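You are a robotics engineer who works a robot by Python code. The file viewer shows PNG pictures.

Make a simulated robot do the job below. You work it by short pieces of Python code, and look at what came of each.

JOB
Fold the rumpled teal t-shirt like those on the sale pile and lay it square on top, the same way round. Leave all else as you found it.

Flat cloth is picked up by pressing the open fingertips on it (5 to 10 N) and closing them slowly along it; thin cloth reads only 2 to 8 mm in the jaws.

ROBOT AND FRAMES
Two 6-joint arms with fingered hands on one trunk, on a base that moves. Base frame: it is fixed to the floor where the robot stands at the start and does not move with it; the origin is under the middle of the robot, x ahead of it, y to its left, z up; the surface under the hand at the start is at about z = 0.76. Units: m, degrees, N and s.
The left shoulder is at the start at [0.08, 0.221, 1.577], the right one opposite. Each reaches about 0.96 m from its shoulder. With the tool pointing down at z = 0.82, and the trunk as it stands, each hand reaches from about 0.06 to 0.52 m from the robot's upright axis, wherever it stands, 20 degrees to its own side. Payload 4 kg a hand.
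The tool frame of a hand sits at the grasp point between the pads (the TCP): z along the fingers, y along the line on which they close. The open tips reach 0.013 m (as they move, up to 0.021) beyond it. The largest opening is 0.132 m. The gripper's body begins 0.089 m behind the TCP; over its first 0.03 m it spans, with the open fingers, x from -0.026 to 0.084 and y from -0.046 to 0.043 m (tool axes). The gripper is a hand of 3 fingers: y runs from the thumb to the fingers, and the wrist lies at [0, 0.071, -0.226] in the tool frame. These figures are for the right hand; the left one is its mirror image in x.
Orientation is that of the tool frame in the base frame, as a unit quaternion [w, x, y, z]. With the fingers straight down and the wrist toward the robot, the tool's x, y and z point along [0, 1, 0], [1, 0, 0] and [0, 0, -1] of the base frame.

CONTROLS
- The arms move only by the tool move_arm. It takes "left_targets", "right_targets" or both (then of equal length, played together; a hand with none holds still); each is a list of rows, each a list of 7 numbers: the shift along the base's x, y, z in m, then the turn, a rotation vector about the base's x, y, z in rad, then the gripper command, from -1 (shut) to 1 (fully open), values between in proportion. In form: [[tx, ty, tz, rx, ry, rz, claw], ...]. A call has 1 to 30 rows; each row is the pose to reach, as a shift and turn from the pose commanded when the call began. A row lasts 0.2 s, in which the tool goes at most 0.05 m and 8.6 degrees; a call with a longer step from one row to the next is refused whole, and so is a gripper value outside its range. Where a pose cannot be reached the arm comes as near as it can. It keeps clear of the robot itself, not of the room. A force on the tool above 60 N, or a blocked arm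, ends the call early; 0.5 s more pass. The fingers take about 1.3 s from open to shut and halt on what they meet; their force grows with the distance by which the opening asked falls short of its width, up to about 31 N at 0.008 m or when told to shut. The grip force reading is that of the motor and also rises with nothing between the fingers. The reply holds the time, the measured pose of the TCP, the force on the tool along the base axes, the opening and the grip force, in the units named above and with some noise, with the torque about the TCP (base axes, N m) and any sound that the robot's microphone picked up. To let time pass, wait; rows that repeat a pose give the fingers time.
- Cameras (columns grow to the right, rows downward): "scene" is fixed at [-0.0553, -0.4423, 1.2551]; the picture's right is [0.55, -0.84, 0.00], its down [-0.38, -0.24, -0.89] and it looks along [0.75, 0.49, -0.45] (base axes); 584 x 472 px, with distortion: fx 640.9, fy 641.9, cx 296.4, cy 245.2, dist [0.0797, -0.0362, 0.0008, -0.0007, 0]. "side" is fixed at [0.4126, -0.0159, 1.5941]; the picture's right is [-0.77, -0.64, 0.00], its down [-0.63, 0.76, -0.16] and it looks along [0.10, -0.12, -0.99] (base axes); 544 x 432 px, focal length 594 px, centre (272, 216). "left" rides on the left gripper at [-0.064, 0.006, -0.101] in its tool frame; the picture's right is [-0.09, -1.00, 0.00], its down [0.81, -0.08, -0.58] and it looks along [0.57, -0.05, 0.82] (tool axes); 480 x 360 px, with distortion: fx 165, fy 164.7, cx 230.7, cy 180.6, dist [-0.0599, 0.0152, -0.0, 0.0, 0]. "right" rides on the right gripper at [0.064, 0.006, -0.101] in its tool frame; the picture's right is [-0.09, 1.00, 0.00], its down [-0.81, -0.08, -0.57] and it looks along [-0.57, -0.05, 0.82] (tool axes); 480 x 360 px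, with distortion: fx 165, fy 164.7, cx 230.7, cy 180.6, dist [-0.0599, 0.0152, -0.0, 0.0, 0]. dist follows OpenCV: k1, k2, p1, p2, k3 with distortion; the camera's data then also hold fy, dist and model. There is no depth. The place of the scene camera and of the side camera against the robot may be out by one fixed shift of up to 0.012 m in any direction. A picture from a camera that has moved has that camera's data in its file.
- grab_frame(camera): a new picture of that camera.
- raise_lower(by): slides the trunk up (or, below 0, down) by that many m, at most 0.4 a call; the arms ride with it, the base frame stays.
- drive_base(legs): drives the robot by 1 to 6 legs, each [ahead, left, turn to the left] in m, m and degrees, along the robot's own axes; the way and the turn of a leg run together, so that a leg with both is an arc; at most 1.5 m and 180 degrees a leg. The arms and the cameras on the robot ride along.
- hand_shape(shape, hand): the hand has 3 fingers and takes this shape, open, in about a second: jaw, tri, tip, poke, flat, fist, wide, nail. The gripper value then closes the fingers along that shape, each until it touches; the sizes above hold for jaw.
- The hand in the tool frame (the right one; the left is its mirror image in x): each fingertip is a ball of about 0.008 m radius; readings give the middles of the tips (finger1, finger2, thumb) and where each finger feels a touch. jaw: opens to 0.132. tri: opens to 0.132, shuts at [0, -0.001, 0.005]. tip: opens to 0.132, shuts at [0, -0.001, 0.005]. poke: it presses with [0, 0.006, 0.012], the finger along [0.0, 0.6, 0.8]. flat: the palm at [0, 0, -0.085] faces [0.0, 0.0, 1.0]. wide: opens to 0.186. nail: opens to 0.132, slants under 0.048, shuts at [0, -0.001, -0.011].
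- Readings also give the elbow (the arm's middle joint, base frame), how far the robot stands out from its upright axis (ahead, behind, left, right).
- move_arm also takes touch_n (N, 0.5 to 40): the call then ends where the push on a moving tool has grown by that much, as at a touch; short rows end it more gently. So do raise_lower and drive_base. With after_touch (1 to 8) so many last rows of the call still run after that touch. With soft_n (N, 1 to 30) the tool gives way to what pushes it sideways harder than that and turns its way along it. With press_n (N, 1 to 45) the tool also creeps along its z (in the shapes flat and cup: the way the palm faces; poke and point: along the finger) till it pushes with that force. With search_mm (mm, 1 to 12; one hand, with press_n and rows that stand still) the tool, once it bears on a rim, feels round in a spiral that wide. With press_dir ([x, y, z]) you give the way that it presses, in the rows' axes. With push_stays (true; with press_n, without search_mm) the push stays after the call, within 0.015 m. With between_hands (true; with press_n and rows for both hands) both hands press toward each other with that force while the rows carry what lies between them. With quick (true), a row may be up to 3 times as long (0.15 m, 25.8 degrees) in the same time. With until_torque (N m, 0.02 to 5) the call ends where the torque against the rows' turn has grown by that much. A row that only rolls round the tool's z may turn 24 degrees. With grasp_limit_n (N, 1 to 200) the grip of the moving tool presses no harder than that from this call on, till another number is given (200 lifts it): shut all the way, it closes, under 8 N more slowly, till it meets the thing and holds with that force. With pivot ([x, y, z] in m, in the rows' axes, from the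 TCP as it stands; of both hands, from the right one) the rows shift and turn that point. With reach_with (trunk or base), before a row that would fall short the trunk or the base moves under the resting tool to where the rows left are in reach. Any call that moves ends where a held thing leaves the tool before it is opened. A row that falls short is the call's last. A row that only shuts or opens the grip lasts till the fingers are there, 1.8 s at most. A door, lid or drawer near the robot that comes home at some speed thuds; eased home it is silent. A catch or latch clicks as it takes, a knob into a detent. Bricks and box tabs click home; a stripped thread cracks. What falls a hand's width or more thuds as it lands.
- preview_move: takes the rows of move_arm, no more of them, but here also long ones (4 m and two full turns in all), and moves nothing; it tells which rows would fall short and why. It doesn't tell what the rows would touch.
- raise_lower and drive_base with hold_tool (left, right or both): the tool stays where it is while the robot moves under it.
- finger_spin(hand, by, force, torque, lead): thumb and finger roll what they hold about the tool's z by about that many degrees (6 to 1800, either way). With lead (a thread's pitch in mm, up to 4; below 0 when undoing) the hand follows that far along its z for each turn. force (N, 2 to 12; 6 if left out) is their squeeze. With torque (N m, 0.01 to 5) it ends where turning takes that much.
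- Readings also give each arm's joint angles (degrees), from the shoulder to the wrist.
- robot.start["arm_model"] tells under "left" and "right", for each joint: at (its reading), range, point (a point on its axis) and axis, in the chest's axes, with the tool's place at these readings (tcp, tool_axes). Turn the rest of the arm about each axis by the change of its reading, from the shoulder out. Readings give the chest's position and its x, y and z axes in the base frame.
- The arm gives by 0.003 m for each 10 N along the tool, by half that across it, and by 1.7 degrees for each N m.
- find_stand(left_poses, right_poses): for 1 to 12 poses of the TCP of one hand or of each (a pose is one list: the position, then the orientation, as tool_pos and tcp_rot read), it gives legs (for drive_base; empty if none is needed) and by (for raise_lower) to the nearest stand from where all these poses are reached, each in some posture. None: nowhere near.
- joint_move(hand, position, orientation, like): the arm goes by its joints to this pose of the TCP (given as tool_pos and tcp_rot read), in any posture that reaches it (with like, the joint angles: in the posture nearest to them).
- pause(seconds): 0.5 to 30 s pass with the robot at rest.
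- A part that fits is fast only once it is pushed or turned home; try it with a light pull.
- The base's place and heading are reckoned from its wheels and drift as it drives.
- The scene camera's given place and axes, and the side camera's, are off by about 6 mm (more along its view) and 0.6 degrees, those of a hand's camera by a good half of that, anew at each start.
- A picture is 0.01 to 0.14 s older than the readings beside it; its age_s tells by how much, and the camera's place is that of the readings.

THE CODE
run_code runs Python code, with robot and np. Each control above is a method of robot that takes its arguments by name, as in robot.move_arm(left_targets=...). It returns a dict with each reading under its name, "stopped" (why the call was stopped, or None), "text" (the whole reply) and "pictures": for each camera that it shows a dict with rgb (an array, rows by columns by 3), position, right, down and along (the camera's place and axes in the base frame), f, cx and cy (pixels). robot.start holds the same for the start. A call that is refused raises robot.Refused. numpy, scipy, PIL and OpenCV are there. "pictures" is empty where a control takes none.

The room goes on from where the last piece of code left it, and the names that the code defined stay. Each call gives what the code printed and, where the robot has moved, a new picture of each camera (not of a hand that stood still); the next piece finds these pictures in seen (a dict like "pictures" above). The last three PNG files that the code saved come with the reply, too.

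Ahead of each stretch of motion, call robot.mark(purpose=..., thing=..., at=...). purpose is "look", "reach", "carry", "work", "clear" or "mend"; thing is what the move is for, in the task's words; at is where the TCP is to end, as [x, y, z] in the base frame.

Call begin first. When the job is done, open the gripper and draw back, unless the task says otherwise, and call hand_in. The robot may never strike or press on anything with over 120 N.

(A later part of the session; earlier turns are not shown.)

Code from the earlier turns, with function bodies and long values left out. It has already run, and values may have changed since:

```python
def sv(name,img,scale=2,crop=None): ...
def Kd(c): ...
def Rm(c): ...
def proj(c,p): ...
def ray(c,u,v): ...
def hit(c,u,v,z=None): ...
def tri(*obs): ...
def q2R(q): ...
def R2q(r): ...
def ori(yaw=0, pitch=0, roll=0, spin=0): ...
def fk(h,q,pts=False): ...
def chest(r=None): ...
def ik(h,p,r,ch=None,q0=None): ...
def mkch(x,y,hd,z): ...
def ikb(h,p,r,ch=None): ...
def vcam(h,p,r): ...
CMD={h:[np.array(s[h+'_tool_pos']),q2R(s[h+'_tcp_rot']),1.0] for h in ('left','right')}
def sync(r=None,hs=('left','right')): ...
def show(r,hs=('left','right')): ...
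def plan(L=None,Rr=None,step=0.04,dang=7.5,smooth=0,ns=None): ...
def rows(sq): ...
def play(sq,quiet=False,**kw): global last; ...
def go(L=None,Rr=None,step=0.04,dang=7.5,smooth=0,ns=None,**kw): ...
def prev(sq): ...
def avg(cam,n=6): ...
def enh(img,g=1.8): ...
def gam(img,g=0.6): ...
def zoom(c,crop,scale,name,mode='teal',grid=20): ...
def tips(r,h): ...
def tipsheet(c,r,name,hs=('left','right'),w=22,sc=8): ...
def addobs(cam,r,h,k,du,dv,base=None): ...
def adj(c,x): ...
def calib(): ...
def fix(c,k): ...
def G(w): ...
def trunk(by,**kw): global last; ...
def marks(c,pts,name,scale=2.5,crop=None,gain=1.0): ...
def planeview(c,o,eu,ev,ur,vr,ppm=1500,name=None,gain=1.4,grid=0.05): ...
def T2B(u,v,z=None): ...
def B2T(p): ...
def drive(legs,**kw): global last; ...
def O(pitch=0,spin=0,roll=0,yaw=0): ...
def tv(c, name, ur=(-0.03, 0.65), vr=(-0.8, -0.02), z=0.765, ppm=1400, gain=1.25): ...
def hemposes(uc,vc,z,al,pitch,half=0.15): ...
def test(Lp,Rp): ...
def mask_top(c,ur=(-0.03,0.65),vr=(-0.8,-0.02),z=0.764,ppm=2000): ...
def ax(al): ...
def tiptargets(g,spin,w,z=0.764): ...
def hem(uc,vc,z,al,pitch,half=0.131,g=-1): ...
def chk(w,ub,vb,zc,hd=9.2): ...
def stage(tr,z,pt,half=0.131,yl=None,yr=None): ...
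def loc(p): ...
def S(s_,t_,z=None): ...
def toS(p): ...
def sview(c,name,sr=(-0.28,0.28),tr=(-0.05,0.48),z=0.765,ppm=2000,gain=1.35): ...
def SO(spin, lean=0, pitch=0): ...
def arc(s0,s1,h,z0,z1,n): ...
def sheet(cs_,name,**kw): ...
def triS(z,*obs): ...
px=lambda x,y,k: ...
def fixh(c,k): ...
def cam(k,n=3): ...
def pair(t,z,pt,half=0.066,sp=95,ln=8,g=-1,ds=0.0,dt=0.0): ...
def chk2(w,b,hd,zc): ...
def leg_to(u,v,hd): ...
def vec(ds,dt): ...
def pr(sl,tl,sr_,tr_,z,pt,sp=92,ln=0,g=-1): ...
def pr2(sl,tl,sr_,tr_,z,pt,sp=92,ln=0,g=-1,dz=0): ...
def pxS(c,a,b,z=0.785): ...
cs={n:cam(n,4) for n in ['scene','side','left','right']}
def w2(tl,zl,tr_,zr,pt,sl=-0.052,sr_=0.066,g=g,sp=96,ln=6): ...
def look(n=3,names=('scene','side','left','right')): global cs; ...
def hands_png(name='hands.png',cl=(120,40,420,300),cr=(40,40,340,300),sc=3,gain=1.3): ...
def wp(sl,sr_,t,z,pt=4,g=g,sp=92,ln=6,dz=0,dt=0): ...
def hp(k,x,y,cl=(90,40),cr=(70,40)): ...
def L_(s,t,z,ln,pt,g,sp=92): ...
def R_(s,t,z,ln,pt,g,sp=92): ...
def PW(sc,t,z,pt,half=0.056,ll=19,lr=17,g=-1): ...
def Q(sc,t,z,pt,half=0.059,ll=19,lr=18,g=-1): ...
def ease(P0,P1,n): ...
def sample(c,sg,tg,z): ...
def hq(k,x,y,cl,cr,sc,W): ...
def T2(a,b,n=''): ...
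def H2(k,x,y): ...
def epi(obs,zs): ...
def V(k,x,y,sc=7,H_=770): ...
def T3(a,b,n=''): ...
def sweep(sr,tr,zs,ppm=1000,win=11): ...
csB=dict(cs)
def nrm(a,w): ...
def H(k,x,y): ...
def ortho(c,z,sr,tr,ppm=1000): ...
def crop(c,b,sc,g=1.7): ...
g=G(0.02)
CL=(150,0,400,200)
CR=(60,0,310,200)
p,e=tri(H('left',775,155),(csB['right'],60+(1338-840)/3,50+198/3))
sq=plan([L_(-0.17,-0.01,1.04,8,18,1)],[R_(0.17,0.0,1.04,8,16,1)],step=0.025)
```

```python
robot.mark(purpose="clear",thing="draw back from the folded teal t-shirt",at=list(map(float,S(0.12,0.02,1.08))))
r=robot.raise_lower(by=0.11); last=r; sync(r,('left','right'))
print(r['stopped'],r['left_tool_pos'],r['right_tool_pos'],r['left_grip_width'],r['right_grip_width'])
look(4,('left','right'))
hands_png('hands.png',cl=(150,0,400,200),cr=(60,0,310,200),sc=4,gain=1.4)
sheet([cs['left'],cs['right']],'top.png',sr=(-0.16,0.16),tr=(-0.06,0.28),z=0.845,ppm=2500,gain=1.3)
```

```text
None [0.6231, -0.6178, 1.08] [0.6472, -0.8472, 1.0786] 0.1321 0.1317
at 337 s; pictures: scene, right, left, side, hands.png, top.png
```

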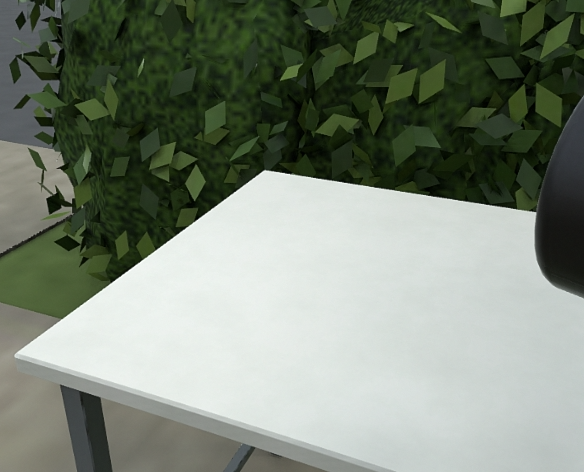

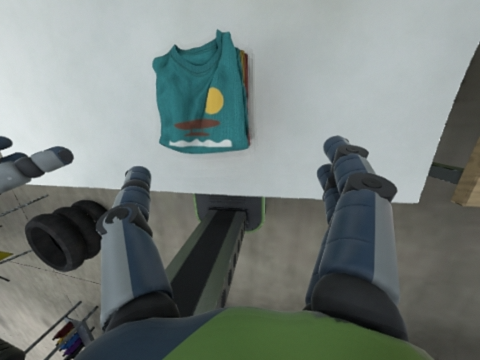

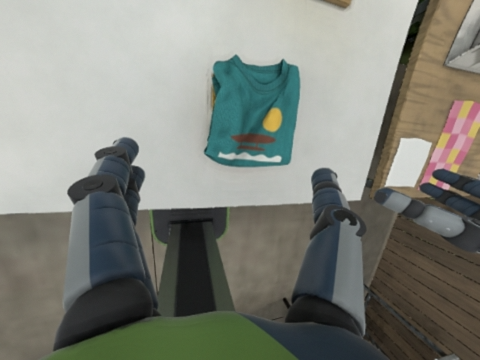

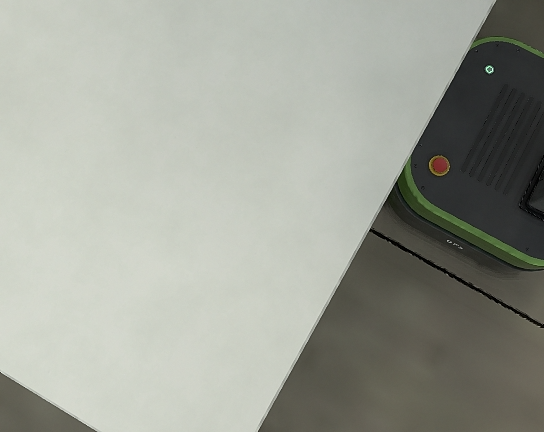

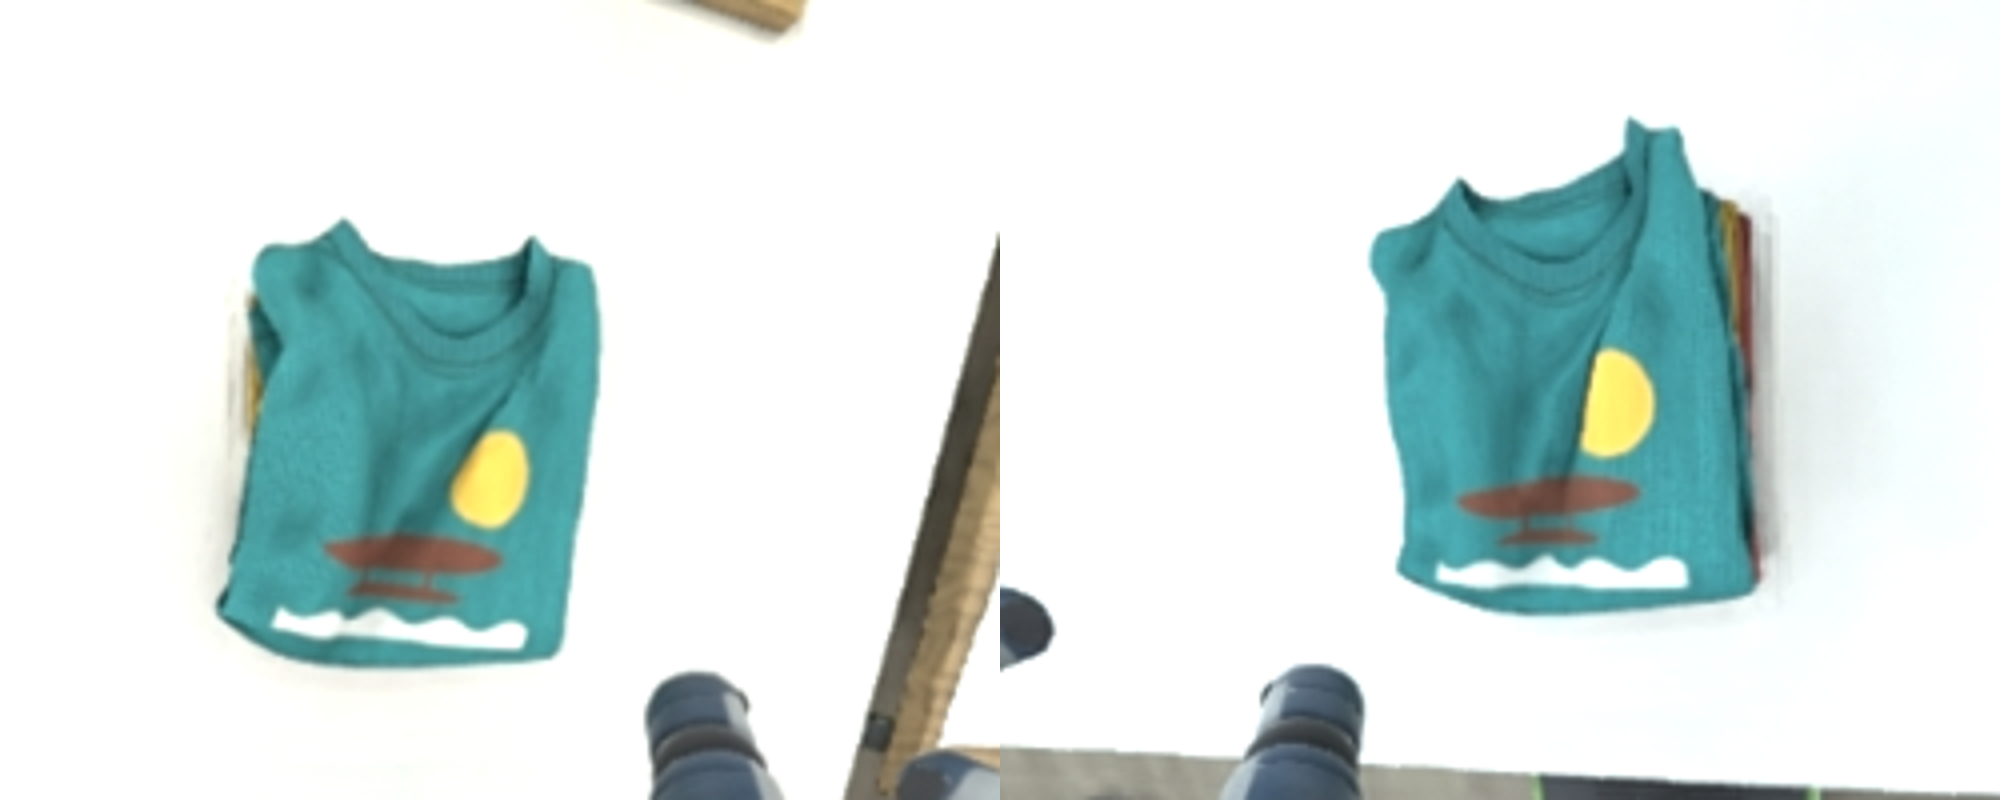

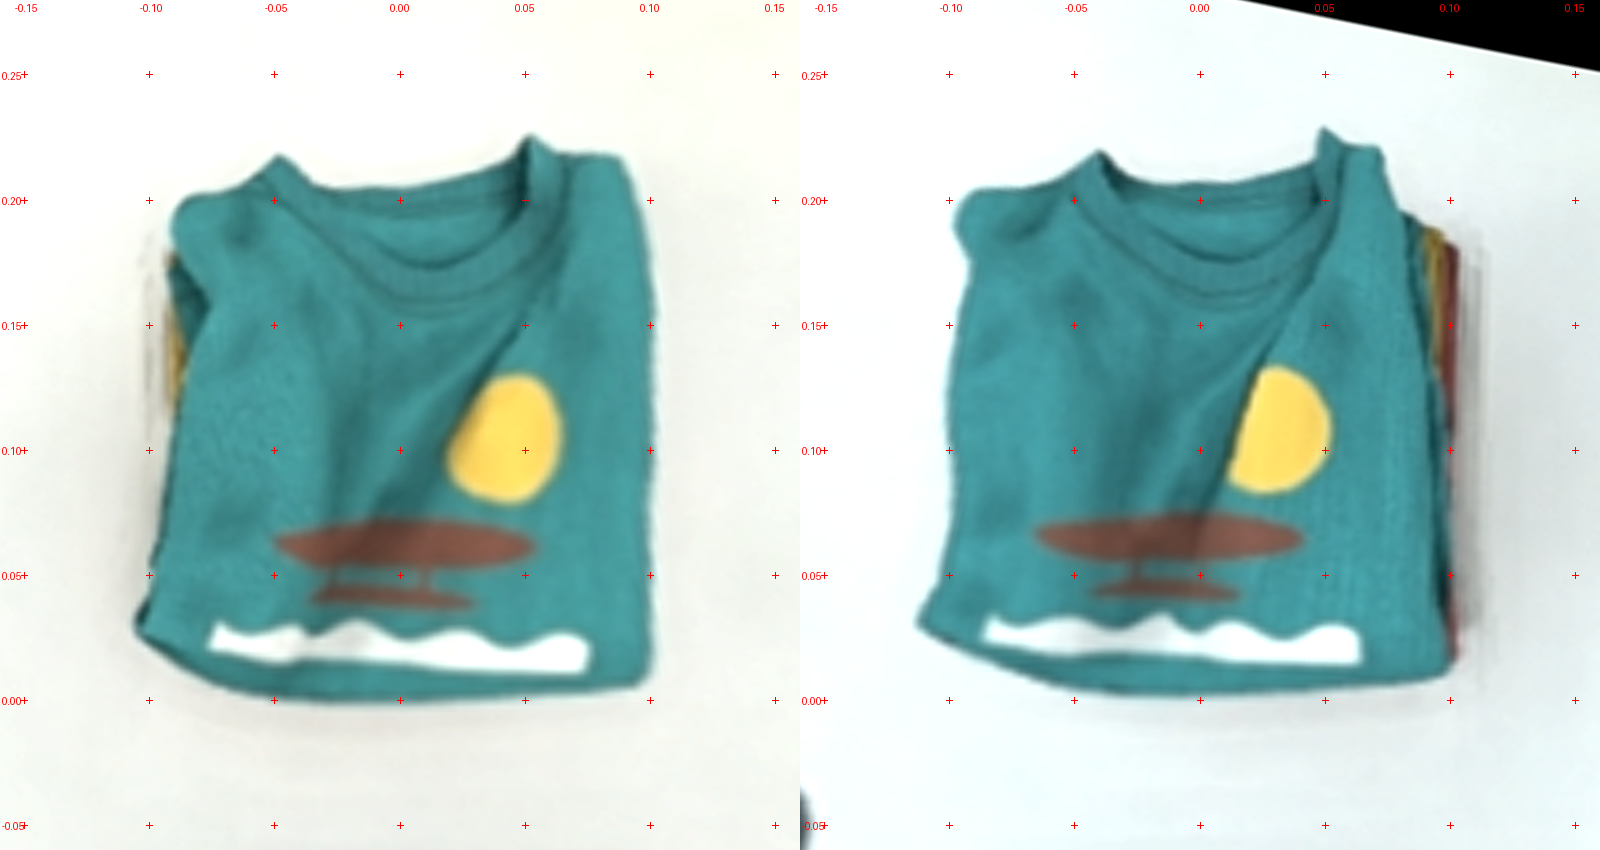

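Request:
hand_in()

```text
Handed in.
```

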